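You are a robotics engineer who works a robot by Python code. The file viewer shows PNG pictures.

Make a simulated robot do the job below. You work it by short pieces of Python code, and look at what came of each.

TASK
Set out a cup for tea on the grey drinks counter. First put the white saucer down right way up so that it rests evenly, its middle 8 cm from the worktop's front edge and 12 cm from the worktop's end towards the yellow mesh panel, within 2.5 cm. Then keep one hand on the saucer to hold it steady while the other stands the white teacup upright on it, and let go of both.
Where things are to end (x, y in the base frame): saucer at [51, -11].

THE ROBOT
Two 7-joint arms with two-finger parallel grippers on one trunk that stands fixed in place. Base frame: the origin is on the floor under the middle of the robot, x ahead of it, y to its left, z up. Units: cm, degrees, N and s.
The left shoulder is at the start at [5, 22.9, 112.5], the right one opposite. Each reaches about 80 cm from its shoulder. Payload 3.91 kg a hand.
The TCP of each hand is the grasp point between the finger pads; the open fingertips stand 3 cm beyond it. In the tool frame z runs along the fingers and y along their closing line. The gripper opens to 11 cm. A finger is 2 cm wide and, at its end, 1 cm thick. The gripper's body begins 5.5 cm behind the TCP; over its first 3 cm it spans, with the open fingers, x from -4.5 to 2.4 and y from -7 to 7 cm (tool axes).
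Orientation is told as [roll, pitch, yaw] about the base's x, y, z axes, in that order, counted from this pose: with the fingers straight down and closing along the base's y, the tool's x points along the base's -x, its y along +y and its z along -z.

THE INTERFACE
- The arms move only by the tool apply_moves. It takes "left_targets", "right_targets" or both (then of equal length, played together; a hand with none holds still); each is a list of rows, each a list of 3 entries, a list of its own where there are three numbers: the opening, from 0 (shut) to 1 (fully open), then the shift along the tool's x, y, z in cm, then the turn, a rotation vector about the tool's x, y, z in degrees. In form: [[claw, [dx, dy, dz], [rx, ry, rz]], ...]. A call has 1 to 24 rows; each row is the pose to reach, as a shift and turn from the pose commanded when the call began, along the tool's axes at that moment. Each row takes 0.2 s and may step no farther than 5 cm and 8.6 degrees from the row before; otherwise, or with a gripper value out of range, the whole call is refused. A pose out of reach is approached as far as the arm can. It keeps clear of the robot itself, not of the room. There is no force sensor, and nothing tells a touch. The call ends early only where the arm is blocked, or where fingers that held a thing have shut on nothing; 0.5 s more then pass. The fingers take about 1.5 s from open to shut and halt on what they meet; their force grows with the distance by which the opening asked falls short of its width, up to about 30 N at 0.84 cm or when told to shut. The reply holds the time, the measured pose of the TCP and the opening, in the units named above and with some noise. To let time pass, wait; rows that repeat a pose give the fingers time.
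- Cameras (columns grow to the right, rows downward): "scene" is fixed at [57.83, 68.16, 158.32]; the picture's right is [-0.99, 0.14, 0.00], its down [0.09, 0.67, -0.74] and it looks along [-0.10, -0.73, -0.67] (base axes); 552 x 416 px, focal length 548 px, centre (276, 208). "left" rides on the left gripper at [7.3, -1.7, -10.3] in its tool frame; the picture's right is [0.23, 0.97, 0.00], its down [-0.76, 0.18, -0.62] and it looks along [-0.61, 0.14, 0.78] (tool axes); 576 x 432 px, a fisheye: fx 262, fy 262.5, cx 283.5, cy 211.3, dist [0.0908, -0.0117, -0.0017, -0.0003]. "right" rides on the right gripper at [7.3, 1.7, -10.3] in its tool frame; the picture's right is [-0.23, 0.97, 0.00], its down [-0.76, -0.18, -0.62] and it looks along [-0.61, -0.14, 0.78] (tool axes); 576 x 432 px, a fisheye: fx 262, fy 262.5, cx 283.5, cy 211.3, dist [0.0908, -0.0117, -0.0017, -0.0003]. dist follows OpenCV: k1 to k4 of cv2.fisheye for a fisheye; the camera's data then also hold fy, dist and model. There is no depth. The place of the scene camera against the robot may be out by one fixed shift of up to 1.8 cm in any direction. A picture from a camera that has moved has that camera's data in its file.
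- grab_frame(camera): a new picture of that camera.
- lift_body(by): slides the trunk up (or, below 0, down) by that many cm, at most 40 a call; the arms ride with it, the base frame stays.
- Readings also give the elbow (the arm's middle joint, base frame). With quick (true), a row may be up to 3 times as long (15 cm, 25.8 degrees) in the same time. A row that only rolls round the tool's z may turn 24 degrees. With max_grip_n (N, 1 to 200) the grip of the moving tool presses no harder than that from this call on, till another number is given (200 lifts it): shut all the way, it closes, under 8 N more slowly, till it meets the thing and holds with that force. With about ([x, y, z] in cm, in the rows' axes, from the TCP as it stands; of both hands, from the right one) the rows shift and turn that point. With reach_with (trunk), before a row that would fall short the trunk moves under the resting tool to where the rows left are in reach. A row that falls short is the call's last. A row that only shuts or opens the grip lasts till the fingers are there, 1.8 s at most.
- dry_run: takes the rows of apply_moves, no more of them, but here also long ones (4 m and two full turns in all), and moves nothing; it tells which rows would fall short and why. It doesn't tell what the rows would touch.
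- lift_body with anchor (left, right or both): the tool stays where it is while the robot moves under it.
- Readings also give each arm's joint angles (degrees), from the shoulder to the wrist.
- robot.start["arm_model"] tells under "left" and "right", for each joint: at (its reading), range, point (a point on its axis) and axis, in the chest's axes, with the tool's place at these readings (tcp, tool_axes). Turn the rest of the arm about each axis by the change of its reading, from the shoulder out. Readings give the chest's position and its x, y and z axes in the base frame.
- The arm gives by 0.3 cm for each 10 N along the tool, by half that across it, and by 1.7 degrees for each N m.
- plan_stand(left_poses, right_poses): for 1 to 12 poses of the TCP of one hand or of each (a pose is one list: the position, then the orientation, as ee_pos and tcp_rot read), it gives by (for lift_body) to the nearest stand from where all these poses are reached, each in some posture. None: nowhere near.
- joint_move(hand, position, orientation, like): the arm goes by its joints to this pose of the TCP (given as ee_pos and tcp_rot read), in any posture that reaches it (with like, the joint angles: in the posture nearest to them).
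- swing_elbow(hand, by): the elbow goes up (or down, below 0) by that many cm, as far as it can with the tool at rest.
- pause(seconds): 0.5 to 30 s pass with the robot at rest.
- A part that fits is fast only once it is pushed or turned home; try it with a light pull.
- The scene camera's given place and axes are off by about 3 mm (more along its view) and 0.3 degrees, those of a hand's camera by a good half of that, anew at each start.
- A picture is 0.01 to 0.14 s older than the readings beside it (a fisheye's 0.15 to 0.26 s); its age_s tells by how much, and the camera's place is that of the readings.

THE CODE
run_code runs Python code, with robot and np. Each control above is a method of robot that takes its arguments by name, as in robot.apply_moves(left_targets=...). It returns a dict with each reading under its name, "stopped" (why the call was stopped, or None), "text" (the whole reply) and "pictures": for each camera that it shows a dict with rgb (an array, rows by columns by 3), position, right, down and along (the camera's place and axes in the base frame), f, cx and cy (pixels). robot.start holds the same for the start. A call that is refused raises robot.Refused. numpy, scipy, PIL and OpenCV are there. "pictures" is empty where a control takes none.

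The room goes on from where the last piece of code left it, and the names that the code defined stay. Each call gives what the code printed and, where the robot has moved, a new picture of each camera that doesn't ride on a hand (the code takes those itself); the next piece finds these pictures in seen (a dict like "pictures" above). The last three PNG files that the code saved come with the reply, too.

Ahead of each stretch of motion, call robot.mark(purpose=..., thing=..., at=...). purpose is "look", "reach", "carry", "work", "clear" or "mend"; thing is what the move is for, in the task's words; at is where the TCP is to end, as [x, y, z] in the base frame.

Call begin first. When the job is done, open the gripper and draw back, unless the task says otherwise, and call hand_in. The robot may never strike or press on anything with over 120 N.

Request:
begin()

```text
The code runs in /workdir/runs/start0.
clock: 0.0
left_ee_pos: [28.21, 21.2, 123.15]
left_tcp_rot: [-0.1, 0.0, 0.1]
left_grip_width: 10.98
left_joint angles: [-3.8, 138.1, 46.2, 111.3, -30.9, 97.8, -131.4]
left_elbow: [8.05, 42.68, 136.18]
right_ee_pos: [44.95, -11.69, 116.29]
right_tcp_rot: [0.1, 0.0, -0.2]
right_grip_width: 11.0
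right_joint angles: [114.5, 28.2, -82.5, 86.1, -68.6, 109.7, -116.9]
right_elbow: [30.61, -35.56, 124.83]
trunk travel left (down, up): [-34.5, 15.8]
chest position: [-0.09, -0.06, 112.36]
chest axes: [[1.0, -0.0004, 0.0], [0.0004, 1.0, 0.0], [0.0, 0.0, 1.0]]
at 0 s; pictures: scene
```

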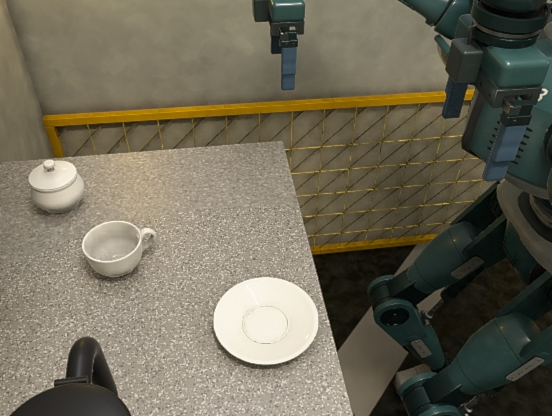

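```python
from PIL import Image
import cv2, json
print({k:v for k,v in robot.start.items() if k not in('pictures','text')})
P={}
def grab(c,name=None,s=2):
    r=robot.grab_frame(camera=c)
    p=r['pictures'][c]
    n=name or c
    P[n]=p
    im=Image.fromarray(p['rgb'])
    im.resize((im.width*s,im.height*s),Image.BICUBIC).save(n+'.png')
    return p
for c in ['scene','left','right']:
    p=grab(c,c+'0')
    print({k:v for k,v in p.items() if k!='rgb'})
```

```text
{'stopped': None, 'clock': 0.0, 'left_ee_pos': [28.21, 21.2, 123.15], 'left_tcp_rot': [-0.1, 0.0, 0.1], 'left_grip_width': 10.98, 'left_joint angles': [-3.8, 138.1, 46.2, 111.3, -30.9, 97.8, -131.4], 'left_elbow': [8.05, 42.68, 136.18], 'right_ee_pos': [44.95, -11.69, 116.29], 'right_tcp_rot': [0.1, 0.0, -0.2], 'right_grip_width': 11.0, 'right_joint angles': [114.5, 28.2, -82.5, 86.1, -68.6, 109.7, -116.9], 'right_elbow': [30.61, -35.56, 124.83], 'trunk travel left (down, up)': [-34.5, 15.8], 'chest position': [-0.09, -0.06, 112.36], 'chest axes': [[1.0, -0.0004, 0.0], [0.0004, 1.0, 0.0], [0.0, 0.0, 1.0]], 'arm_model': {'left': {'at': [-3.8, 138.06, 46.24, 111.31, -30.93, 97.82, -131.39], 'range': [[-66.0, 170.0], [-23.0, 147.0], [-147.0, 147.0], [2.0, 144.0], [-164.0, 164.0], [-115.0, 115.0], [-172.0, 172.0]], 'point': [[5.0, 16.46, 0.0], [5.0, 22.9, 0.0], [5.46, 29.12, 6.9], [7.97, 42.54, 23.88], [14.88, 36.26, 26.89], [28.24, 21.1, 29.67], [28.24, 21.1, 24.17]], 'axis': [[0.0, -1.0, 0.0], [0.9978, 0.0, -0.0663], [-0.0493, -0.6683, -0.7423], [0.69, 0.5145, -0.5091], [-0.6548, 0.7434, -0.1362], [0.7504, 0.661, 0.0], [-0.0001, 0.0001, 1.0]], 'slides': [False, False, False, False, False, False, False], 'tcp': [28.24, 21.09, 10.67], 'tool_axes': [[-1.0, 0.0003, -0.0001], [0.0003, 1.0, -0.0001], [0.0001, -0.0001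, -1.0]]}, 'right': {'at': [114.49, 28.2, -82.52, 86.09, -68.62, 109.69, -116.88], 'range': [[-66.0, 170.0], [-23.0, 147.0], [-147.0, 147.0], [2.0, 144.0], [-164.0, 164.0], [-115.0, 115.0], [-172.0, 172.0]], 'point': [[5.0, -16.46, 0.0], [5.0, -22.9, 0.0], [12.46, -27.29, 3.4], [30.61, -35.8, 11.95], [36.25, -28.8, 15.87], [44.94, -11.68, 22.74], [44.94, -11.68, 17.24]], 'axis': [[0.0, -1.0, 0.0], [0.4146, 0.0, -0.91], [0.802, -0.4725, 0.3654], [-0.467, -0.1147, 0.8768], [0.4262, 0.8396, 0.3369], [-0.8917, 0.4527, 0.0001], [-0.0001, 0.0, -1.0]], 'slides': [False, False, False, False, False, False, False], 'tcp': [44.94, -11.68, 3.74], 'tool_axes': [[-1.0, 0.0005, 0.0001], [0.0005, 1.0, 0.0], [-0.0001, 0.0, -1.0]]}}}
{'position': array([ 57.83,  68.16, 158.32]), 'right': array([-0.9901,  0.1403,  0.    ]), 'down': array([ 0.0946,  0.6677, -0.7384]), 'along': array([-0.1036, -0.7311, -0.6744]), 'f': 548.0, 'cx': 276.0, 'cy': 208.0, 'age_s': 0.028}
{'position': array([ 20.88,  19.52, 133.45]), 'right': array([-2.270e-01,  9.739e-01,  5.000e-04]), 'down': array([0.7627, 0.1775, 0.6221]), 'along': array([ 0.6057,  0.1416, -0.783 ]), 'f': 262.0, 'cx': 283.5, 'cy': 211.3, 'fy': 262.5, 'dist': array([ 0.0908, -0.0117, -0.0017, -0.0003]), 'model': 'fisheye', 'age_s': 0.214}
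{'position': array([ 37.61, -10.05, 126.6 ]), 'right': array([ 0.2279,  0.9737, -0.001 ]), 'down': array([ 0.762 , -0.1777,  0.6227]), 'along': array([ 0.6062, -0.1426, -0.7824]), 'f': 262.0, 'cx': 283.5, 'cy': 211.3, 'fy': 262.5, 'dist': array([ 0.0908, -0.0117, -0.0017, -0.0003]), 'model': 'fisheye', 'age_s': 0.175}
at 0 s; pictures: scene0.png, left0.png, right0.png
```

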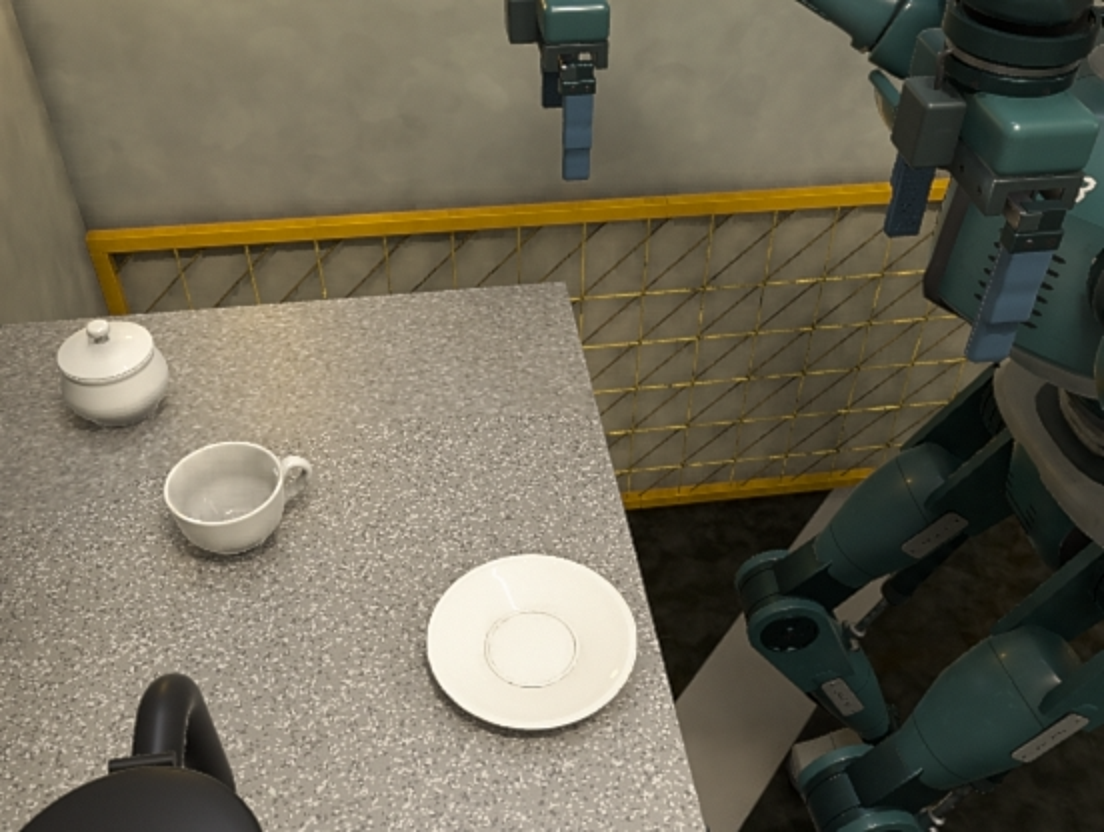

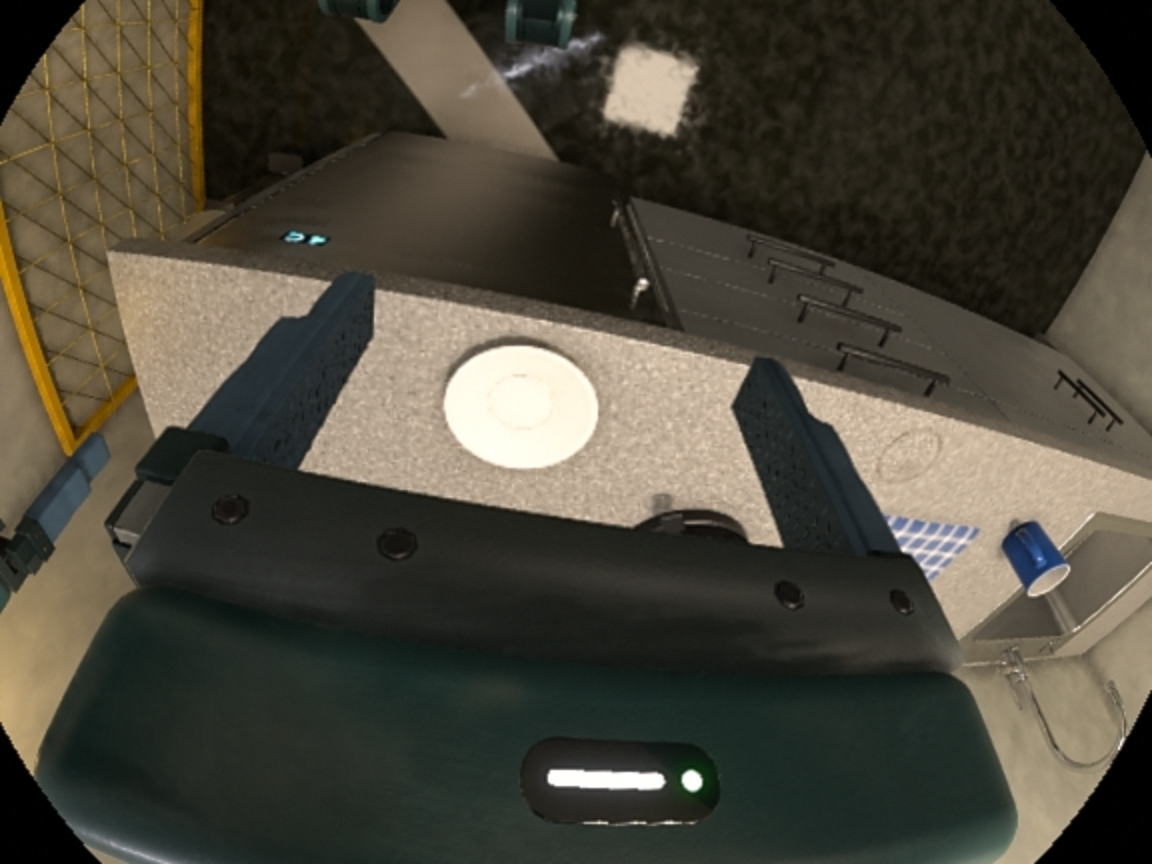

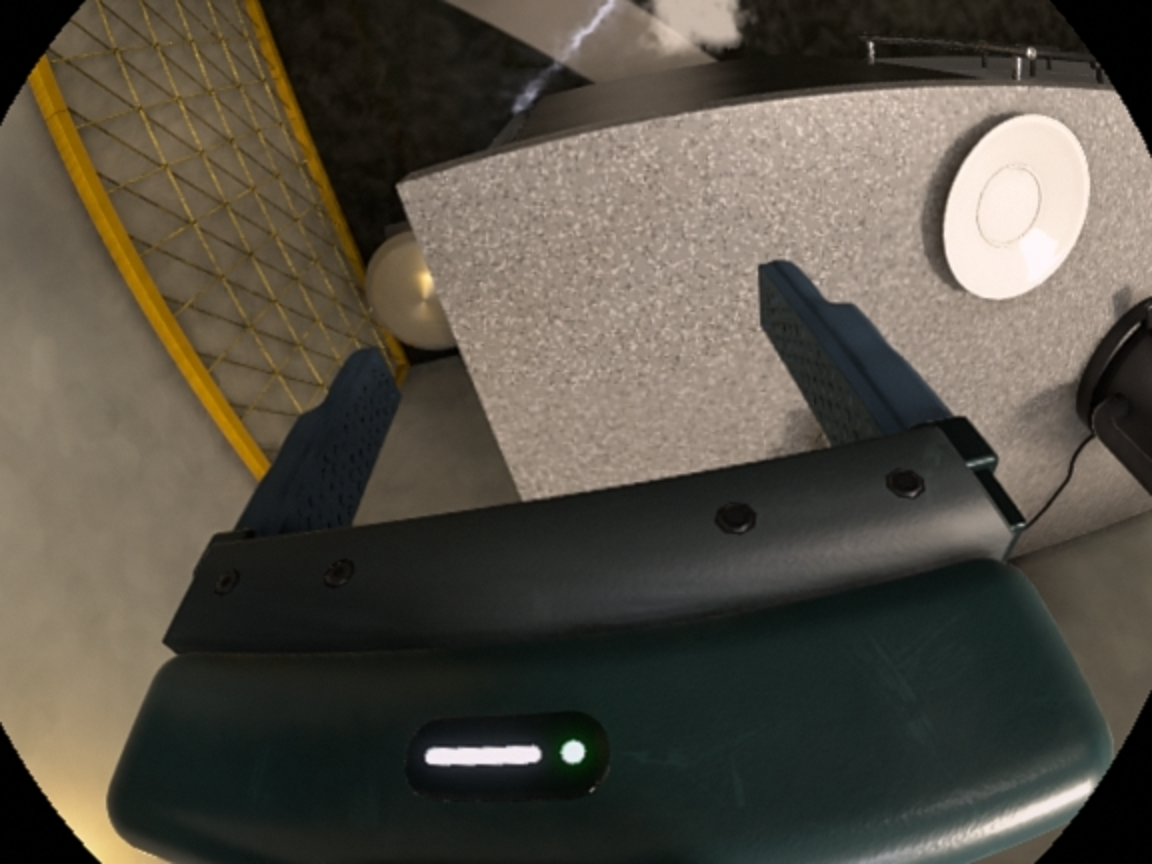

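```python
from scipy.optimize import least_squares
from scipy.spatial.transform import Rotation as Rot
def ray(p,u,v):
    if p.get('model')=='fisheye':
        x=(u-p['cx'])/p['f']; y=(v-p['cy'])/p['fy']; td=np.hypot(x,y); k=p['dist']; t=td
        for _ in range(30):
            t=t-(t*(1+k[0]*t**2+k[1]*t**4+k[2]*t**6+k[3]*t**8)-td)/(1+3*k[0]*t**2+5*k[1]*t**4+7*k[2]*t**6+9*k[3]*t**8)
        d=np.array([x/td*np.sin(t),y/td*np.sin(t),np.cos(t)])
    else:
        d=np.array([(u-p['cx'])/p['f'],(v-p['cy'])/p['f'],1.])
    w=d[0]*p['right']+d[1]*p['down']+d[2]*p['along']
    return np.array(p['position'],float),w/np.linalg.norm(w)
def proj(p,X):
    X=np.atleast_2d(X)-p['position']
    A=np.stack([p['right'],p['down'],p['along']],1)
    c=X@np.linalg.inv(A).T
    if p.get('model')=='fisheye':
        r=np.hypot(c[:,0],c[:,1]); t=np.arctan2(r,c[:,2]);k=p['dist']
        td=t*(1+k[0]*t**2+k[1]*t**4+k[2]*t**6+k[3]*t**8)
        return np.stack([p['cx']+p['f']*td*c[:,0]/r,p['cy']+p['fy']*td*c[:,1]/r],1)
    return np.stack([p['cx']+p['f']*c[:,0]/c[:,2],p['cy']+p['f']*c[:,1]/c[:,2]],1)
def tri(obs):
    A=np.zeros((3,3));b=np.zeros(3);R=[]
    for p,u,v in obs:
        o,d=ray(p,u,v);M=np.eye(3)-np.outer(d,d);A+=M;b+=M@o;R.append((o,M))
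    X=np.linalg.solve(A,b)
    return X.round(2),[round(float(np.linalg.norm(M@(X-o))),2) for o,M in R]
def onz(p,u,v,z):
    o,d=ray(p,u,v);return o+d*(z-o[2])/d[2]
S,L,R=P['scene0'],P['left0'],P['right0']
print('corner',tri([(S,282.5,141),(L,54.5,125.5),(R,198.5,92)]),tri([(L,54.5,125.5),(R,198.5,92)]))
print('saucer well',tri([(S,265.5,324.7),(L,260,201),(R,504.3,102.5)]),tri([(L,260,201),(R,504.3,102.5)]))
def crop(p,box,s,name,pts=None):
    im=Image.fromarray(p['rgb']).crop(box); im=im.resize((im.width*s,im.height*s),Image.BICUBIC)
    a=np.array(im)
    if pts is not None:
        for q in pts:
            cv2.circle(a,(int((q[0]-box[0])*s),int((q[1]-box[1])*s)),1,(255,0,0),-1)
    Image.fromarray(a).save(name+'.png')
crop(S,(200,265,340,380),8,'a');crop(S,(70,205,170,290),10,'b');crop(R,(450,40,570,165),8,'c')
```

```text
corner (array([ 42.9 , -22.89,  91.65]), [1.07, 0.81, 0.46]) (array([ 42.84, -23.09,  90.47]), [0.27, 0.27])
saucer well (array([51.96, 21.57, 91.87]), [0.92, 0.5, 0.49]) (array([51.68, 21.93, 91.56]), [0.11, 0.11])
at 0 s; pictures: a.png, b.png, c.png
```

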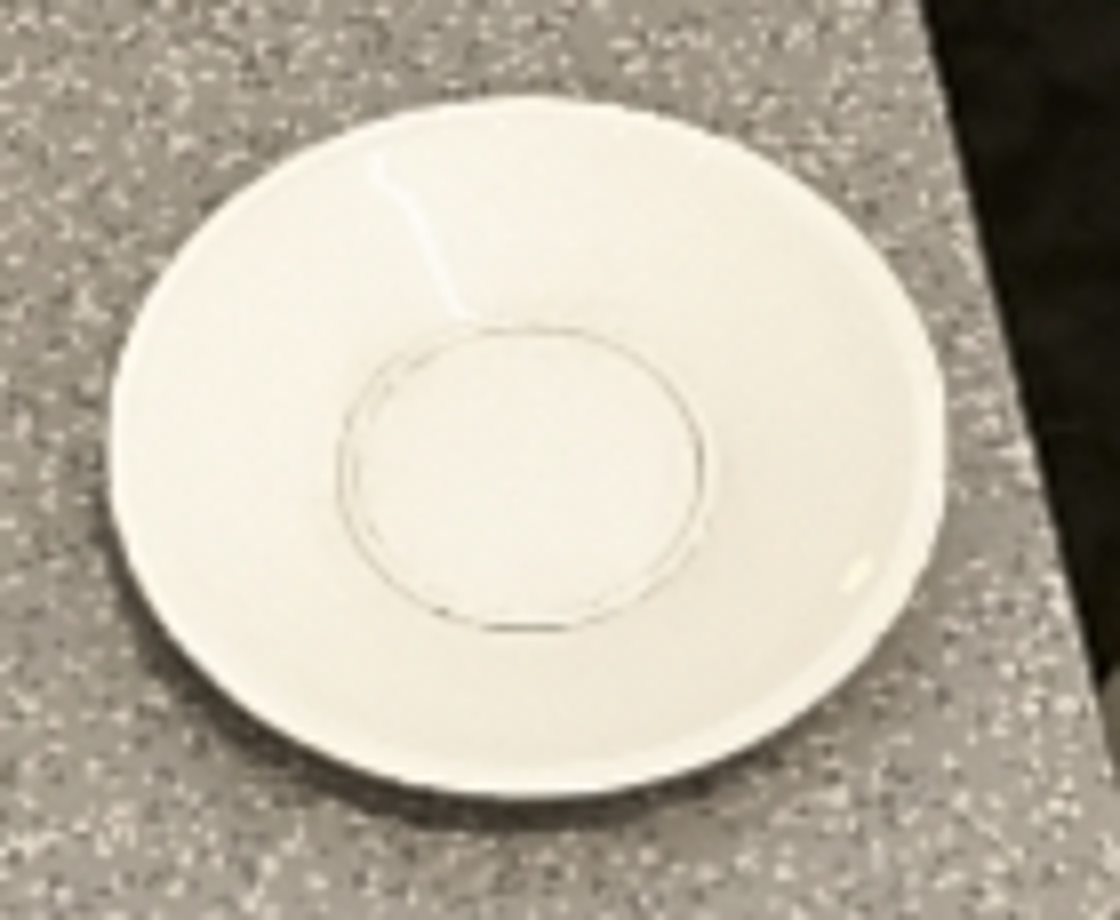

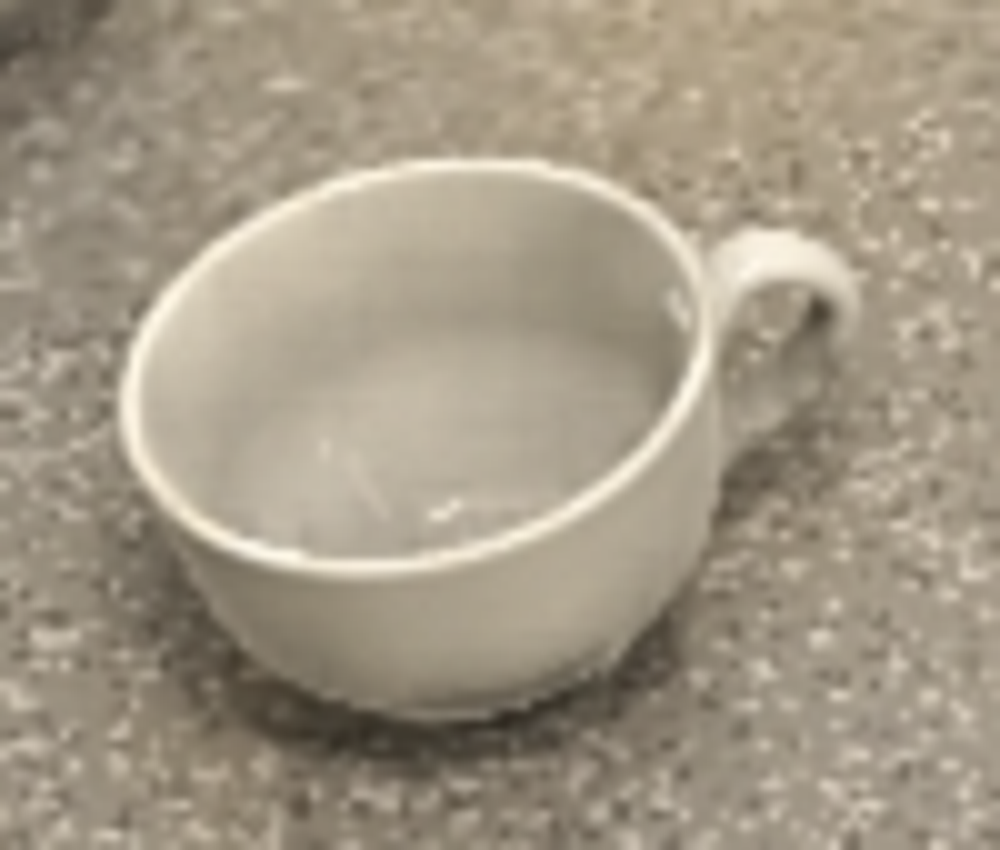

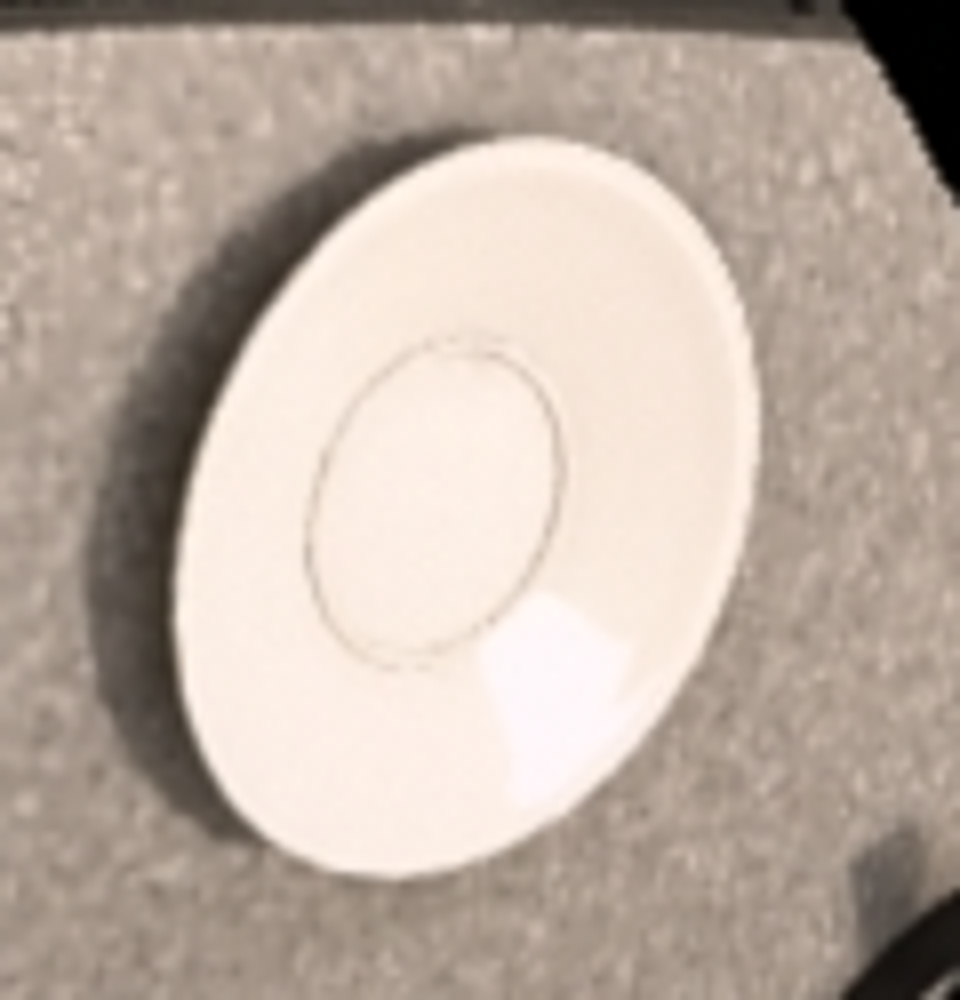

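```python
from scipy.ndimage import map_coordinates, gaussian_filter
def avg(c,name,n=6):
    fr=[robot.grab_frame(camera=c)['pictures'][c] for _ in range(n)]
    p=dict(fr[0]); p['rgb']=np.mean([f['rgb'] for f in fr],0).round().astype(np.uint8)
    for k in ['position','right','down','along']: p[k]=np.mean([f[k] for f in fr],0)
    P[name]=p; return p
S=avg('scene','S0');L=avg('left','L0');R=avg('right','R0')
def contour(p,seed,thr,k=3):
    g=cv2.cvtColor(p['rgb'],cv2.COLOR_RGB2GRAY)
    G=cv2.resize(g,None,fx=4,fy=4,interpolation=cv2.INTER_CUBIC)
    m=(G>thr).astype(np.uint8)
    m=cv2.morphologyEx(m,cv2.MORPH_OPEN,cv2.getStructuringElement(cv2.MORPH_ELLIPSE,(8*k+1,8*k+1)))
    cs,_=cv2.findContours(m,cv2.RETR_EXTERNAL,cv2.CHAIN_APPROX_NONE)
    for c in cs:
        if cv2.pointPolygonTest(c,(seed[0]*4,seed[1]*4),False)>0: return (c[::10,0,:]+.5)/4
for p,s in [(S,(265,300)),(L,(260,182)),(R,(520,70))]:
    g=cv2.cvtColor(p['rgb'],cv2.COLOR_RGB2GRAY); print(g[s[1],s[0]], g[s[1]-5:s[1]+5,s[0]-70:s[0]-60].mean())
cS=contour(S,(265,324),190);cL=contour(L,(260,201),210);cR=contour(R,(504,102),190)
def circ(p,c,z):
    X=np.array([onz(p,u,v,z)[:2] for u,v in c])
    f=least_squares(lambda q:np.hypot(*(X-q[:2]).T)-q[2],[*X.mean(0),5],loss='soft_l1',f_scale=.05)
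    return f.x.round(2),np.std(f.fun).round(3)
for z in [92,92.5,93,93.5,94]:
    print(z,circ(S,cS,z),circ(L,cL,z),circ(R,cR,z))
cup=np.array([(122,410),(150,335),(215,255),(300,195),(400,163),(480,157),(560,168),(640,200),(695,260),(717,320),(700,395),(650,462),(570,522),(480,560),(370,577),(270,565),(190,527),(140,470)])/10+[70,205]
for z in [95,96,97,98]: print(z,circ(S,cup,z),onz(S,70+85,205+28,z-.5).round(1))
for z in [90,90.5,91,91.5]:
    print(z,'S',[onz(S,u/2,v/2,z)[:2].round(2) for u,v in[(565,282),(630,530),(706,830),(0,325)]])
    print(z,'L',[onz(L,u/2,v/2,z)[:2].round(2) for u,v in[(109,251),(500,312),(700,355),(155,435)]])
    print(z,'R',[onz(R,u/2,v/2,z)[:2].round(2) for u,v in[(397,184),(700,112),(1000,86),(522,498)]])
crop(S,(240,0,330,100),8,'a');crop(S,(420,40,552,200),6,'b')
```

```text
242 153.79
245 166.79
231 173.47
92 (array([52.45, 19.76,  7.73]), np.float64(0.049)) (array([52.8 , 22.27,  7.63]), np.float64(0.043)) (array([52.11, 23.05,  7.68]), np.float64(0.024))
92.5 (array([52.49, 20.12,  7.67]), np.float64(0.048)) (array([52.42, 22.23,  7.54]), np.float64(0.042)) (array([51.9 , 22.58,  7.57]), np.float64(0.023))
93 (array([52.53, 20.49,  7.61]), np.float64(0.048)) (array([52.03, 22.2 ,  7.44]), np.float64(0.042)) (array([51.69, 22.1 ,  7.46]), np.float64(0.023))
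93.5 (array([52.57, 20.85,  7.56]), np.float64(0.048)) (array([51.65, 22.17,  7.35]), np.float64(0.041)) (array([51.48, 21.62,  7.35]), np.float64(0.023))
94 (array([52.61, 21.22,  7.5 ]), np.float64(0.047)) (array([51.26, 22.13,  7.26]), np.float64(0.041)) (array([51.27, 21.14,  7.24]), np.float64(0.022))
95 (array([75.25,  3.6 ,  4.65]), np.float64(0.058)) [68.6  2.2 94.5]
96 (array([74.98,  4.62,  4.58]), np.float64(0.057)) [68.4  3.3 95.5]
97 (array([74.7 ,  5.64,  4.5 ]), np.float64(0.056)) [68.2  4.3 96.5]
98 (array([74.43,  6.66,  4.43]), np.float64(0.055)) [68.1  5.3 97.5]
90 S [array([ 42.99, -26.7 ]), array([42.89,  8.89]), array([43.  , 35.25]), array([100.98, -27.36])]
90 L [array([ 43.3, -23.4]), array([43.27, 18.44]), array([43.33, 38.14]), array([ 68.47, -23.73])]
90 R [array([ 42.67, -23.41]), array([42.75, -2.37]), array([42.61, 21.23]), array([ 74.44, -23.4 ])]
90.5 S [array([ 43.09, -26.01]), array([43.  ,  9.33]), array([43.1 , 35.49]), array([100.66, -26.66])]
90.5 L [array([ 43.04, -22.9 ]), array([43.01, 18.45]), array([43.07, 37.92]), array([ 67.92, -23.23])]
90.5 R [array([ 42.6 , -23.23]), array([42.68, -2.47]), array([42.54, 20.8 ]), array([ 73.94, -23.22])]
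91 S [array([ 43.2 , -25.32]), array([43.11,  9.76]), array([43.21, 35.74]), array([100.35, -25.96])]
91 L [array([ 42.79, -22.41]), array([42.75, 18.47]), array([42.81, 37.71]), array([ 67.37, -22.73])]
91 R [array([ 42.53, -23.05]), array([42.61, -2.58]), array([42.47, 20.38]), array([ 73.44, -23.03])]
91.5 S [array([ 43.31, -24.62]), array([43.22, 10.19]), array([43.32, 35.98]), array([100.03, -25.27])]
91.5 L [array([ 42.53, -21.91]), array([42.5 , 18.48]), array([42.56, 37.49]), array([ 66.82, -22.23])]
91.5 R [array([ 42.47, -22.86]), array([42.54, -2.68]), array([42.41, 19.95]), array([ 72.93, -22.85])]
at 0 s; pictures: a.png, b.png
```

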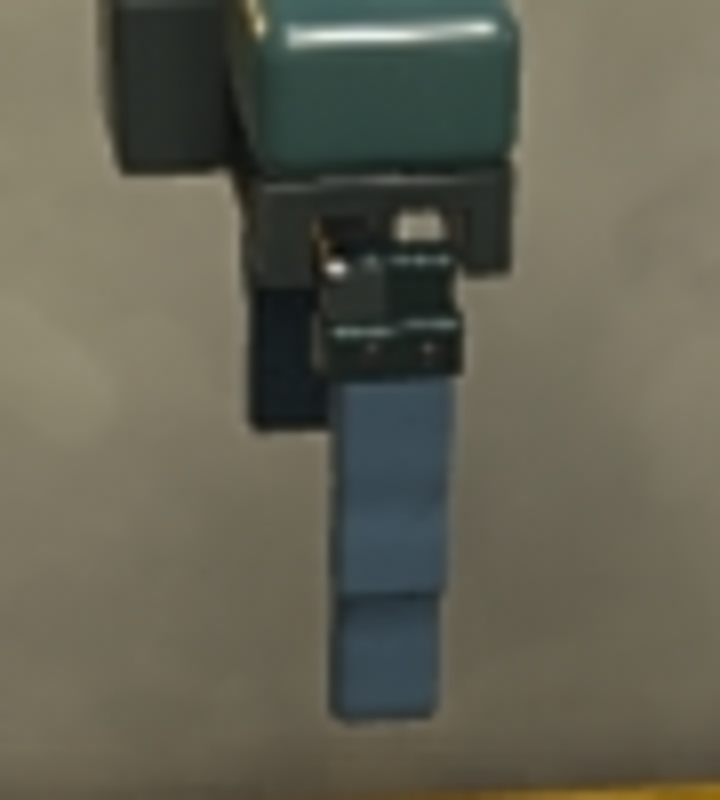

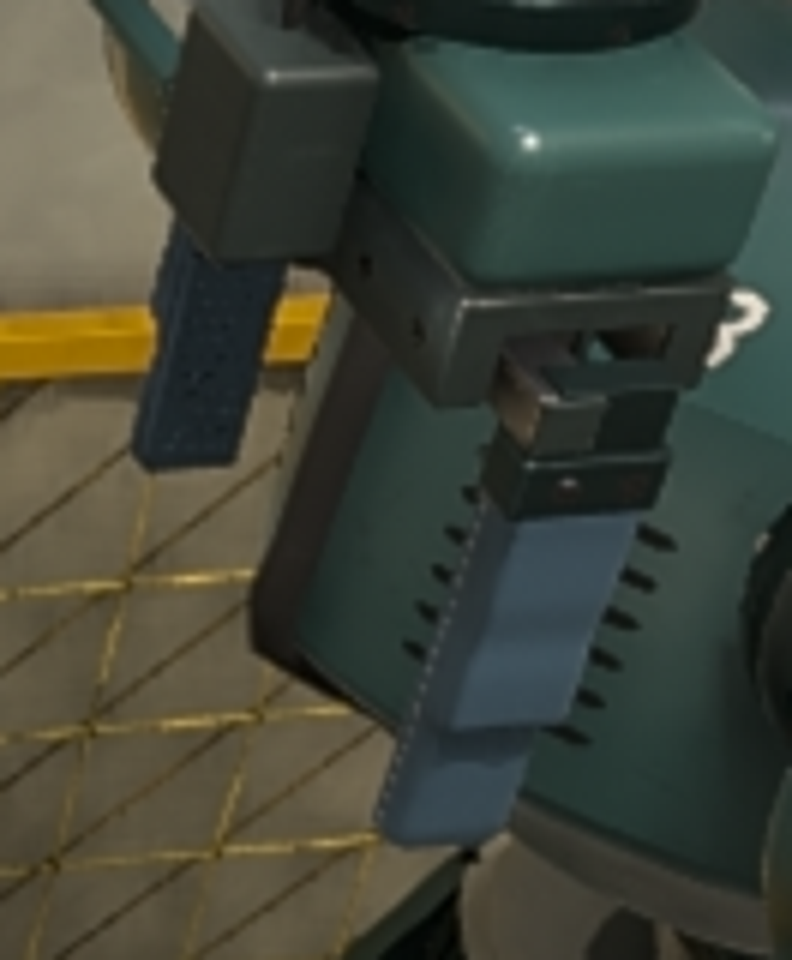

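```python
def adj(p,dx,rv):
    q=dict(p);Rm=Rot.from_rotvec(np.radians(rv)).as_matrix()
    q['position']=p['position']+dx
    for k in['right','down','along']: q[k]=Rm@p[k]
    return q
def edgepts(p,X,half=6,sign=1):
    g=gaussian_filter(cv2.cvtColor(p['rgb'],cv2.COLOR_RGB2GRAY).astype(float),.6)
    uv=proj(p,X);t=np.gradient(uv,axis=0);t/=np.linalg.norm(t,axis=1)[:,None];n=np.stack([-t[:,1],t[:,0]],1)
    out=[];s=np.arange(-half,half+.01,.1)
    for a,tt,nn in zip(uv,t,n):
        pr=np.mean([map_coordinates(g,[(a+k*tt)[1]+s*nn[1]-.5,(a+k*tt)[0]+s*nn[0]-.5],order=3) for k in(-2,-1,0,1,2)],0)
        i=np.argmax(np.abs(np.gradient(pr)));out.append(a+s[i]*nn)
    return np.array(out)
Sa=adj(S,[-.3,.4,-1.7],[0,0,0])
ln=lambda a,b,n=15:np.linspace(a,b,n)
eS=edgepts(Sa,ln([42.9,-18,90.4],[42.9,34,90.4]));eL=edgepts(L,ln([42.9,8,90.4],[42.9,40,90.4]),3);eR=edgepts(R,ln([42.7,-21,90.4],[42.7,28,90.4]),3)
fL=edgepts(L,ln([46,-23,90.4],[56,-23,90.4],6),2);fR=edgepts(R,ln([44,-23.2,90.4],[72,-23.2,90.4]),3)
fS=np.array([(282.5,141),(150,150.5),(0,162.5)])
wS=np.array([(338,470),(380,380),(450,338),(530,327),(620,348),(680,400),(705,470),(680,560),(610,615),(530,630),(440,612),(370,555)])/8+[200,265]
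wR=np.array([(460,345),(520,370),(555,425),(560,490),(535,565),(480,630),(410,660),(345,640),(312,580),(312,510),(340,425),(395,367)])/8+[450,40]
tips=[([44.95,-11.69+6.3,113.29],(288.1,90)),([44.95,-17.19,113.29],(277.2,53.8)),([28.21,15.7,120.15],(452.2,118)),([28.21,27.5,120.15],(493.8,180.5))]
def res(q):
    s=adj(S,q[0:3],q[3:6]);l=adj(L,q[6:9],q[9:12]);r=adj(R,q[12:15],q[15:18])
    zc,ex,ey,sx,sy,sz,sr,wz,wr=q[18:27];o=[]
    for p,e in[(s,eS),(l,eL),(r,eR)]: o+=[(onz(p,*a,zc)[0]-ex)/.15 for a in e]
    for p,e in[(s,fS),(l,fL),(r,fR)]: o+=[(onz(p,*a,zc)[1]-ey)/.25 for a in e]
    for p,e in[(s,cS[::5]),(l,cL[::4]),(r,cR[::4])]: o+=[(np.hypot(*(onz(p,*a,sz)[:2]-[sx,sy]))-sr)/.1 for a in e]
    for p,e in[(s,wS),(r,wR)]: o+=[(np.hypot(*(onz(p,*a,wz)[:2]-[sx,sy]))-wr)/.1 for a in e]
    for X,uv in tips:o+=list((proj(s,np.array(X))[0]-uv)/1.5)
    o+=list(q[0:3]/1.2)+list(q[3:6]/.25)+list(q[6:9]/.17)+list(q[9:12]/.17)+list(q[12:15]/.17)+list(q[15:18]/.17)
    return np.array(o)
f=least_squares(res,np.r_[np.zeros(18),90.4,42.9,-23,51.9,22.2,92.9,7.5,91.5,3.3],loss='soft_l1')
np.set_printoptions(suppress=True,precision=2,linewidth=150)
print(f.x[:18].reshape(3,6),f.x[18:],np.sqrt(np.diag(np.linalg.inv(f.jac.T@f.jac)))[18:],np.std(f.fun))
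qS=f.x[:6].copy();Sa=adj(S,qS[:3],qS[3:])
print([proj(Sa,np.array(X))[0]-uv for X,uv in tips])
zc=f.x[18]
for z in [95,95.5,96,96.5,97]: print(z,circ(Sa,cup,z),onz(Sa,70+85,205+28,z-.5).round(1))
print('foot',[onz(Sa,70+u/10,205+v/10,zc) for u,v in[(350,712),(450,727),(550,705),(620,660)]])
for z in [105,110,115]:print('kettle',onz(Sa,87,338,z),onz(Sa,70,416,z),onz(Sa,131,416,z))
print('kettle base',onz(R,540,200,zc+1),onz(L,345,256,zc+1),'sugar',onz(Sa,58,203,zc))
```

```text
[[-0.24  0.48 -1.35  0.07  0.41  0.01]
 [-0.04 -0.07  0.02 -0.04 -0.02 -0.04]
 [ 0.15  0.04 -0.03  0.01 -0.07 -0.17]] [ 90.89  42.77 -23.14  51.99  22.06  93.04   7.45  91.48   3.28] [0.23 0.13 0.26 0.16 0.14 0.21 0.04 0.22 0.03] 0.40935307062703713
[array([-0.28, -0.67]), array([-0.16,  0.23]), array([-0.22,  0.91]), array([-0.09, -0.34])]
95 (array([74.17,  5.73,  4.53]), np.float64(0.053)) [67.7  4.3 94.5]
95.5 (array([74.03,  6.24,  4.5 ]), np.float64(0.052)) [67.6  4.8 95. ]
96 (array([73.9 ,  6.75,  4.46]), np.float64(0.052)) [67.5  5.4 95.5]
96.5 (array([73.77,  7.25,  4.42]), np.float64(0.051)) [67.4  5.9 96. ]
97 (array([73.63,  7.76,  4.39]), np.float64(0.051)) [67.3  6.4 96.5]
foot [array([75.8 ,  9.25, 90.89]), array([74.23,  9.77, 90.89]), array([72.71,  9.52, 90.89]), array([71.67,  8.72, 90.89])]
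kettle [ 73.11  30.83 105.  ] [ 73.76  39.91 105.  ] [ 67.79  40.74 105.  ]
kettle [ 71.62  34.46 110.  ] [ 72.2   42.68 110.  ] [ 66.81  43.42 110.  ]
kettle [ 70.12  38.1  115.  ] [ 70.65  45.44 115.  ] [ 65.83  46.11 115.  ]
kettle base [74.05 38.27 91.89] [63.01 44.52 91.89] sugar [85.66 -9.41 90.89]
at 0 s; pictures: none, as the robot has not moved
```

```python
R0=np.diag([-1.,1,-1])
def rpy2R(r): return Rot.from_euler('xyz',r,degrees=True).as_matrix()@R0
def R2rpy(M): return Rot.from_matrix(M@R0.T).as_euler('xyz',degrees=True)
st=robot.start
CMD={h:[np.array(st[h+'_ee_pos']),rpy2R(st[h+'_tcp_rot']),1.0] for h in('left','right')}
CMD['left'][:2]=[np.array([28.2,21.15,123.15]),R0.copy()];CMD['right'][:2]=[np.array([44.93,-11.69,116.24]),R0.copy()]
def zdir(yaw,pit):
    y,p=np.radians([yaw,pit]);return np.array([np.cos(p)*np.cos(y),np.cos(p)*np.sin(y),-np.sin(p)]),np.array([-np.sin(y),np.cos(y),0])
def Rs(yaw,pit,s):
    z,l=zdir(yaw,pit);x=s*l;return np.stack([x,np.cross(z,x),z],1)
def Rc(yaw,pit,s=1):
    z,l=zdir(yaw,pit);y=s*l;return np.stack([np.cross(y,z),y,z],1)
def rows(h,poses):
    p0,M0,_=CMD[h]
    return [[float(g),(M0.T@(np.array(p)-p0)).tolist(),Rot.from_matrix(M0.T@M).as_rotvec(degrees=True).tolist()] for p,M,g in poses]
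def seg(a,b,n,ease=True,via=None):
    rv=Rot.from_matrix(a[1].T@b[1]).as_rotvec();o=[]
    if ease:
        w=np.minimum(1,np.minimum(np.arange(n)+.8,n-np.arange(n)-.2)/2.5);T=np.cumsum(w)/w.sum()
    else:T=np.arange(1,n+1)/n
    for t in T:
        p=a[0]+(b[0]-a[0])*t if via is None else (1-t)**2*a[0]+2*t*(1-t)*np.array(via)+t*t*b[0]
        o.append([p,a[1]@Rot.from_rotvec(rv*t).as_matrix(),float(np.clip(a[2]+(b[2]-a[2])*t,0,1))])
    return o
def sgrasp(c,yaw,s,pit=22,zr=92.85,ins=1.5,r=7.45):
    M=Rs(yaw,pit,s);y=np.radians(yaw)
    rim=np.array([c[0]-r*np.cos(y),c[1]-r*np.sin(y),zr]);return rim+M[:,2]*(ins-3),M
for s in(1,-1):
    g,M=sgrasp([52,22.06],28,s);d,_=sgrasp([51,-11],28,s)
    pre=[g-5*M[:,2],M,.3]
    print(s,g,np.degrees(Rot.from_matrix(R0.T@M).magnitude()))
    ps=seg(CMD['right'],pre,18)+[[g,M,.3],[g+[0,0,4],M,0],[d+[0,0,4],M,0],[d,M,0]]
    print(robot.dry_run(right_targets=rows('right',ps))['text'])
for s in(1,-1):
    M=Rc(-20,50,s);g=np.array([73.8,7.1,96.2])-M[:,2];M2=Rc(-48,50,s);d=np.array([51,-11,96.8])-M2[:,2]
    ps=seg(CMD['left'],[g-8*M[:,2],M,1],18)+[[g,M,1],[g+[0,0,5],M,1],[d+[0,0,5],M2,1],[d,M2,1]]
    print(s,robot.dry_run(left_targets=rows('left',ps))['text'])
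print('panel',tri([(Sa,44,116),(L,35,227)]), onz(L,100,104,0), onz(R,140,35,0))
```

```text
1 [44.19 17.91 93.41] 89.42859980028312
right hand would fall short: row 21, 22 (row 21: joint 5 at its end (1 is at the shoulder); short by 20.6 cm and 0.0 degrees; another posture of the arm reaches the last pose; with reach_with the robot looks for a place from which the rows are in reach)
-1 [44.19 17.91 93.41] 129.44713945391865
right hand would fall short: row 21, 22 (row 21: joint 5 at its end (1 is at the shoulder); short by 20.6 cm and 0.0 degrees; another posture of the arm reaches the last pose; with reach_with the robot looks for a place from which the rows are in reach)
1 left hand would fall short: row 13, 14, 15, 16, 17, 18, 19, 20, 21, 22 (row 13: joint 1, 2 at its end (1 is at the shoulder); short by 0.5 cm and 0.0 degrees; another posture of the arm reaches the last pose; with reach_with the robot looks for a place from which the rows are in reach)
-1 left hand would fall short: row 15, 16, 17, 18, 19, 20, 21, 22 (row 15: joint 1, 2 at its end (1 is at the shoulder); short by 2.4 cm and 7.0 degrees; another posture of the arm reaches the last pose; with reach_with the robot looks for a place from which the rows are in reach)
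panel (array([104.15, -73.2 ,  69.3 ]), [0.51, 0.51]) [ 72.6  -74.28   0.  ] [ 19.8 -73.9   0. ]
at 0 s; pictures: scene
```

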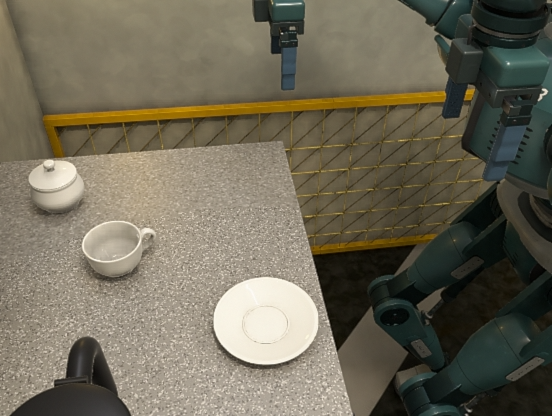

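```python
AM=st['arm_model'];CH=np.array([0,0,112.48])
def fk(h,q,full=False):
    m=AM[h];Rm=np.eye(3);t=np.zeros(3);pts=[];ax=[]
    for i in range(7):
        a=np.array(m['axis'][i]);a/=np.linalg.norm(a);p=np.array(m['point'][i]);pts.append(Rm@p+t+CH);ax.append(Rm@a)
        Q=cv2.Rodrigues(a*np.radians(q[i]-m['at'][i]))[0]
        t=t+Rm@(p-Q@p);Rm=Rm@Q
    X=Rm@np.array(m['tcp'])+t+CH;M=Rm@np.array(m['tool_axes']).T
    return (X,M,np.array(pts),np.array(ax)) if full else (X,M)
def ik(h,p,M,q0,fix=None,it=60):
    q=np.array(q0,float)
    for _ in range(it):
        X,N,pts,ax=fk(h,q,True);e=np.r_[p-X,20*Rot.from_matrix(M@N.T).as_rotvec()]
        if np.linalg.norm(e)<.01:break
        J=np.r_[np.cross(ax,X-pts).T,20*ax.T]
        if fix is not None:J[:,fix]=0
        dq=np.degrees(J.T@np.linalg.solve(J@J.T+.5*np.eye(6),e));q+=dq*min(1,15/np.abs(dq).max())
    return (q+180)%360-180,np.linalg.norm(e)
def flip(q):
    q=q.copy();q[4]+=180;q[5]*=-1;q[6]+=180;return (q+180)%360-180
np.set_printoptions(precision=1)
for nm,c,yaw in[('pick',[52,22.06],28),('pick',[52,22.06],15),('place',[51,-11],28),('place',[51,-11],10),('place',[51,-11],0)]:
    g,M=sgrasp(c,yaw,1)
    for j3 in[-20,-40,-60,-80]:
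        q,e=ik('right',g,M,[30,10,j3,100,-100,40,0],fix=2)
        print(nm,yaw,q,flip(q)[4:],round(e,2),fk('right',q,True)[2][3])
for nm,c,yaw in[('pick',[73.8,7.1,96.2],-20),('place',[51,-11,96.8],-48)]:
    M=Rc(yaw,50,1)
    for j3 in[20,40,60,80,100]:
        q,e=ik('left',np.array(c)-M[:,2],M,[70,10,j3,60,-90,50,-170],fix=2)
        print(nm,yaw,q,flip(q)[4:],round(e,2),fk('left',q,True)[2][3])
np.set_printoptions(precision=2)
```

```text
pick 28 [ -24.4  -65.9  -20.    99.5  157.2   30.4 -141.8] [-22.8 -30.4  38.2] 6.42 [  1.7   5.7 100.8]
pick 28 [ -3.8 -35.5 -40.  100.8 147.4  49.9 -90.8] [-32.6 -49.9  89.2] 0.0 [ 4.9 -3.8 88. ]
pick 28 [ 26.3 -11.7 -60.  100.8 157.8  67.9 -52.1] [-22.2 -67.9 127.9] 0.0 [ 19.2 -14.9  86. ]
pick 28 [ 51.1  -2.6 -80.  100.8 171.1  75.3 -24.5] [ -8.9 -75.3 155.5] 0.0 [ 29.3 -19.5  93.4]
pick 15 [-40.3 -79.7 -20.   94.1  97.2   2.8 -95.9] [-82.8  -2.8  84.1] 12.87 [  3.3   7.7 107.6]
pick 15 [-26.9 -55.9 -40.   91.8 111.4  30.6 -80.7] [-68.6 -30.6  99.3] 0.01 [-1.   3.5 97.2]
pick 15 [ 20.1 -23.1 -60.   91.8 138.2  72.5 -45.5] [-41.8 -72.5 134.5] 0.0 [15.5 -9.1 86.7]
pick 15 [ 47.8 -13.4 -80.   91.8 161.6  87.2 -20.2] [-18.4 -87.2 159.8] 0.0 [ 27.2 -13.8  92.8]
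place 28 [   2.4   41.1  -20.   138.  -158.5   51.3  -67.7] [ 21.5 -51.3 112.3] 0.0 [  7.9 -42.7  88.7]
place 28 [  17.4   58.1  -40.   138.  -168.9   45.6  -41.9] [ 11.1 -45.6 138.1] 0.0 [ 11.7 -48.5  96.2]
place 28 [  34.8   65.1  -60.   138.  -176.2   44.1  -26.2] [  3.8 -44.1 153.8] 0.0 [ 14.2 -50.3 101. ]
place 28 [ 53.   67.8 -80.  138.  178.3  44.  -14.8] [ -1.7 -44.  165.2] 0.0 [ 16.  -50.8 104.6]
place 10 [ -6.9   2.7 -20.  140.5 169.7  65.8 -81.8] [-10.3 -65.8  98.2] 0.01 [  3.1 -23.6  81.5]
place 10 [ 10.9  32.7 -40.  140.5 167.8  73.  -44.6] [-12.2 -73.  135.4] 0.0 [ 11.6 -38.6  86.5]
place 10 [ 30.   45.3 -60.  140.5 168.8  77.1 -24.5] [-11.2 -77.1 155.5] 0.0 [ 17.4 -43.7  93. ]
place 10 [ 49.4  50.1 -80.  140.5 170.5  79.7 -10.2] [ -9.5 -79.7 169.8] 0.0 [ 21.5 -45.4  98.8]
place 0 [-18.  -27.4 -20.  137.6 152.9  54.6 -99.5] [-27.1 -54.6  80.5] 0.0 [-1.6 -8.  86. ]
place 0 [  6.1  15.8 -40.  137.6 151.5  79.8 -51.1] [-28.5 -79.8 128.9] 0.0 [  9.7 -30.1  82.6]
place 0 [ 27.4  32.3 -60.  137.6 158.8  91.  -27.3] [-21.2 -91.  152.7] 0.0 [ 18.4 -38.   88.9]
place 0 [ 48.2  38.5 -80.  137.6 166.5  96.6  -9.6] [-13.5 -96.6 170.4] 0.0 [ 24.2 -40.7  95.8]
pick -20 [ 67.8 -20.1  20.   45.1 165.1  71.6 161. ] [-14.9 -71.6 -19. ] 0.0 [ 32.9  12.9 103.1]
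pick -20 [ 71.9 -26.6  40.   45.2 149.3  68.6 153.5] [-30.7 -68.6 -26.5] 0.01 [ 32.4  10.2 105.1]
pick -20 [ 77.9 -31.   60.   45.1 134.8  64.2 147.3] [-45.2 -64.2 -32.7] 0.0 [ 32.1   8.4 107.7]
pick -20 [ 85.2 -33.3  80.   45.1 121.   58.9 142.6] [-59.  -58.9 -37.4] 0.0 [ 31.9   7.5 110.6]
pick -20 [ 92.9 -33.3 100.   45.2 107.2  52.8 139.3] [-72.8 -52.8 -40.7] 0.01 [ 32.    7.5 113.5]
place -48 [ 35.8 -67.1  20.   93.7 141.9  86.1 124.7] [-38.1 -86.1 -55.3] 0.0 [ 13.9  -5.4 103.3]
place -48 [ 48.4 -74.4  40.   93.7 134.9  80.4 118.3] [-45.1 -80.4 -61.7] 0.0 [ 13.2  -6.6 107.3]
place -48 [ 64.1 -77.6  60.   93.7 131.   76.7 114.8] [-49.  -76.7 -65.2] 0.0 [ 13.   -7.  109.7]
place -48 [ 80.9 -78.8  80.   93.7 128.2  73.8 112.3] [-51.8 -73.8 -67.7] 0.0 [ 12.9  -7.1 111.6]
place -48 [ 98.  -78.8 100.   93.7 -54.3 -71.1 -69.9] [125.7  71.1 110.1] 0.0 [ 12.9  -7.1 113.2]
at 0 s; pictures: none, as the robot has not moved
```

```python
np.set_printoptions(precision=1)
qr0=np.array(st['right_joint angles']);ql0=np.array(st['left_joint angles'])
def jpath(h,q0,q1,n=10):
    a=fk(h,q0)[0];b=fk(h,q1)[0];u=(b-a)/np.linalg.norm(b-a)
    for t in np.linspace(0,1,n+1):
        X,M,pts,_=fk(h,q0+(q1-q0)*t,True);d=X-a
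        print('  ',round(t,1),X,'z',(M[:,2]*10),'off',np.linalg.norm(d-u*np.clip(d@u,0,np.linalg.norm(b-a))).round(1),'elb',pts[3],'wr',pts[5])
g,M=sgrasp([52,22.06],30,-1)
pre=g-10*M[:,2]+[0,0,3]
q,e=ik('right',pre,M,[50,0,-85,100,-10,-70,-20],fix=2);print(pre,q,e);jpath('right',qr0,q)
for nm,c,yaw in[('pick',[73.8,7.1,96.2],-20),('place',[51,-11,96.8],-48)]:
    M=Rc(yaw,50,1)
    for j3 in[-20,-40,-60,-80,-100,-120,-140]:
        q,e=ik('left',np.array(c)-M[:,2],M,[70,10,j3,60,-120,50,-150],fix=2)
        print(nm,yaw,q,flip(q)[4:],round(e,2),fk('left',q,True)[2][3])
for s in(1,-1):
  M=Rc(-20,50,s);p=np.array([73.8,7.1,96.2])-14*M[:,2]
  for fl in(0,1):
    q,e=ik('left',p,Rc(-20,50,1),[70,10,-90,60,-120,50,-150],fix=2)
    if s<0:q[6]=(q[6]+360)%360-180
    if fl:q=flip(q)
    print(s,fl,q,e)
    if s>0:jpath('left',ql0,q)
np.set_printoptions(precision=2)
```

```text
[ 36.3  13.  100.2] [ 63.8   2.2 -85.  124.6   1.4 -94.7 -17. ] 5.814915177643712e-05
   0.0 [ 44.9 -11.7 116.2] z [ -0.   0. -10.] off 0.0 elb [ 30.6 -35.8 124.4] wr [ 44.9 -11.7 135.2]
   0.1 [ 43.5  -2.5 112.8] z [-0.6  3.2 -9.5] off 2.5 elb [ 32.1 -34.5 122.3] wr [ 44.7  -8.6 130.8]
   0.2 [ 40.6   5.7 111.6] z [-1.7  6.  -7.8] off 5.6 elb [ 33.3 -33.2 120. ] wr [ 43.7  -5.7 126.4]
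   0.3 [ 37.5  12.3 112.4] z [-2.4  8.2 -5.2] off 9.9 elb [ 34.3 -31.8 117.5] wr [ 42.1  -3.2 122.4]
   0.4 [ 35.6  16.9 114.3] z [-2.3  9.5 -2.3] off 14.1 elb [ 35.  -30.5 114.9] wr [ 40.   -1.1 118.7]
   0.5 [ 35.3  19.6 116. ] z [-1.1  9.9  0.3] off 17.0 elb [ 35.4 -29.1 112.2] wr [ 37.4   0.7 115.4]
   0.6 [ 36.4  20.7 116.3] z [1.  9.8 1.9] off 17.8 elb [ 35.5 -27.7 109.5] wr [ 34.4   2.1 112.7]
   0.7 [ 38.   20.4 114.6] z [3.6 9.1 2.2] off 16.2 elb [ 35.3 -26.3 106.8] wr [ 31.2   3.2 110.5]
   0.8 [ 39.1  19.  110.8] z [5.9 8.  1. ] off 12.4 elb [ 34.8 -24.9 104.1] wr [ 27.8   3.9 108.9]
   0.9 [ 38.6  16.6 105.5] z [ 7.5  6.5 -1.2] off 6.8 elb [ 34.  -23.5 101.4] wr [ 24.4   4.2 107.8]
   1.0 [ 36.3  13.  100.2] z [ 8.   4.6 -3.7] off 0.0 elb [ 32.9 -22.1  98.9] wr [ 21.1   4.2 107.3]
pick -20 [  67.8   -4.2  -20.    45.1 -160.7   71.   178.4] [ 19.3 -71.   -1.6] 0.0 [ 34.3  19.9 102.6]
pick -20 [  71.9    2.8  -40.    45.2 -143.7   67.1 -173.7] [ 36.3 -67.1   6.3] 0.0 [ 35.   23.1 104.3]
pick -20 [  77.9    7.9  -60.    45.2 -127.1   61.3 -167.3] [ 52.9 -61.3  12.7] 0.0 [ 35.5  25.4 107. ]
pick -20 [  85.2   10.5  -80.    45.2 -110.8   54.4 -162.7] [ 69.2 -54.4  17.3] 0.01 [ 35.8  26.6 110.2]
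pick -20 [  92.9   10.5 -100.    45.2  -93.7   46.8 -160.6] [ 86.3 -46.8  19.4] 0.0 [ 35.8  26.6 113.7]
pick -20 [ 100.1    7.9 -120.    45.2  -74.    39.  -161.8] [106.  -39.   18.2] 0.01 [ 35.6  25.4 117. ]
pick -20 [ 106.2    2.8 -140.    45.2  -49.2   31.8 -168.5] [130.8 -31.8  11.5] 0.0 [ 35.2  23.1 119.7]
place -48 [  35.8  -28.2  -20.    93.8 -177.6   98.9  162.9] [  2.4 -98.9 -17.1] 0.01 [22.3  7.6 91.7]
place -48 [  48.4   -7.2  -40.    93.8 -152.1   92.3 -172.9] [ 27.9 -92.3   7.1] 0.0 [28.9 17.7 93.3]
place -48 [  64.1    6.1  -60.    93.8 -133.8   79.5 -156. ] [ 46.2 -79.5  24. ] 0.01 [33.3 24.4 99.8]
place -48 [  80.9   12.2  -80.    93.8 -120.7   64.9 -144.4] [ 59.3 -64.9  35.6] 0.01 [ 35.4  27.5 108. ]
place -48 [  98.    12.2 -100.    93.8 -109.7   49.2 -135.7] [ 70.3 -49.2  44.3] 0.0 [ 35.5  27.5 116.4]
place -48 [ 114.8    6.1 -120.    93.8  -98.1   31.5 -129. ] [ 81.9 -31.5  51. ] 0.0 [ 33.6  24.4 124.6]
place -48 [ 130.5   -7.2 -140.    93.8  -75.8   10.4 -132. ] [104.2 -10.4  48. ] 0.01 [ 29.3  17.7 131.2]
1 0 [ 100.4   27.7  -90.    76.4 -102.8   62.2 -146.9] 4.67069381836958e-05
   0.0 [ 28.2  21.1 123.1] z [ -0.  -0. -10.] off 0.0 elb [  8.   42.5 136.4] wr [ 28.3  21.1 142.1]
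   0.1 [ 31.4  28.6 124.6] z [ 1.8 -1.6 -9.7] off 8.3 elb [  4.4  47.  132.1] wr [ 27.9  31.7 143. ]
   0.2 [ 33.9  35.8 123.7] z [ 3.3 -2.9 -9. ] off 15.8 elb [  2.6  50.5 126.6] wr [ 27.6  41.3 140.7]
   0.3 [ 36.8  41.3 120.4] z [ 4.3 -3.8 -8.2] off 21.9 elb [  3.   52.8 120.7] wr [ 28.6  48.5 135.9]
   0.4 [ 40.8  43.7 115.7] z [ 4.9 -4.5 -7.5] off 25.7 elb [  5.4  53.8 115.2] wr [ 31.6  52.3 129.9]
   0.5 [ 45.9  42.6 110.8] z [ 4.9 -5.  -7.1] off 26.6 elb [  9.6  53.6 110.8] wr [ 36.5  52.2 124.3]
   0.6 [ 51.3  38.2 107. ] z [ 4.7 -5.3 -7. ] off 24.3 elb [ 15.   52.  108.3] wr [ 42.4  48.3 120.3]
   0.7 [ 56.4  31.4 104.7] z [ 4.5 -5.2 -7.2] off 19.5 elb [ 20.8  49.2 107.9] wr [ 47.8  41.4 118.5]
   0.8 [ 60.3  23.8 104.1] z [ 4.5 -4.7 -7.6] off 13.1 elb [ 26.2  45.4 109.5] wr [ 51.8  32.6 118.6]
   0.9 [ 63.2  16.4 104.8] z [ 5.  -3.6 -7.9] off 6.3 elb [ 30.4  40.8 113. ] wr [ 53.8  23.2 119.8]
   1.0 [ 65.3  10.2 106.9] z [ 6.  -2.2 -7.7] off 0.0 elb [ 32.9  35.6 117.6] wr [ 53.9  14.4 121.5]
1 1 [100.4  27.7 -90.   76.4  77.2 -62.2  33.1] 4.67069381836958e-05
   0.0 [ 28.2  21.1 123.1] z [ -0.  -0. -10.] off 0.0 elb [  8.   42.5 136.4] wr [ 28.3  21.1 142.1]
   0.1 [ 30.9  21.8 127.1] z [ 1.6 -5.2 -8.4] off 4.7 elb [  4.4  47.  132.1] wr [ 27.9  31.7 143. ]
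   0.2 [ 34.2  25.4 132.8] z [ 3.5 -8.4 -4.2] off 12.2 elb [  2.6  50.5 126.6] wr [ 27.6  41.3 140.7]
   0.3 [ 38.2  32.2 137.5] z [ 5.1 -8.6  0.8] off 20.7 elb [  3.   52.8 120.7] wr [ 28.6  48.5 135.9]
   0.4 [ 43.5  40.1 138.3] z [ 6.3 -6.4  4.4] off 28.5 elb [  5.4  53.8 115.2] wr [ 31.6  52.3 129.9]
   0.5 [ 50.7  45.1 134.7] z [ 7.5 -3.7  5.5] off 33.7 elb [  9.6  53.6 110.8] wr [ 36.5  52.2 124.3]
   0.6 [ 59.1  44.4 128.4] z [ 8.8 -2.1  4.3] off 34.0 elb [ 15.   52.  108.3] wr [ 42.4  48.3 120.3]
   0.7 [ 66.2  37.4 121.6] z [ 9.6 -2.1  1.6] off 28.5 elb [ 20.8  49.2 107.9] wr [ 47.8  41.4 118.5]
   0.8 [ 69.7  26.8 115.4] z [ 9.4 -3.  -1.6] off 18.8 elb [ 26.2  45.4 109.5] wr [ 51.8  32.6 118.6]
   0.9 [ 69.   16.7 110.4] z [ 8.  -3.4 -4.9] off 8.2 elb [ 30.4  40.8 113. ] wr [ 53.8  23.2 119.8]
   1.0 [ 65.3  10.2 106.9] z [ 6.  -2.2 -7.7] off 0.0 elb [ 32.9  35.6 117.6] wr [ 53.9  14.4 121.5]
-1 0 [ 100.4   27.7  -90.    76.4 -102.8   62.2   33.1] 4.67069381836958e-05
-1 1 [ 100.4   27.7  -90.    76.4   77.2  -62.2 -146.9] 4.67069381836958e-05
at 0 s; pictures: none, as the robot has not moved
```

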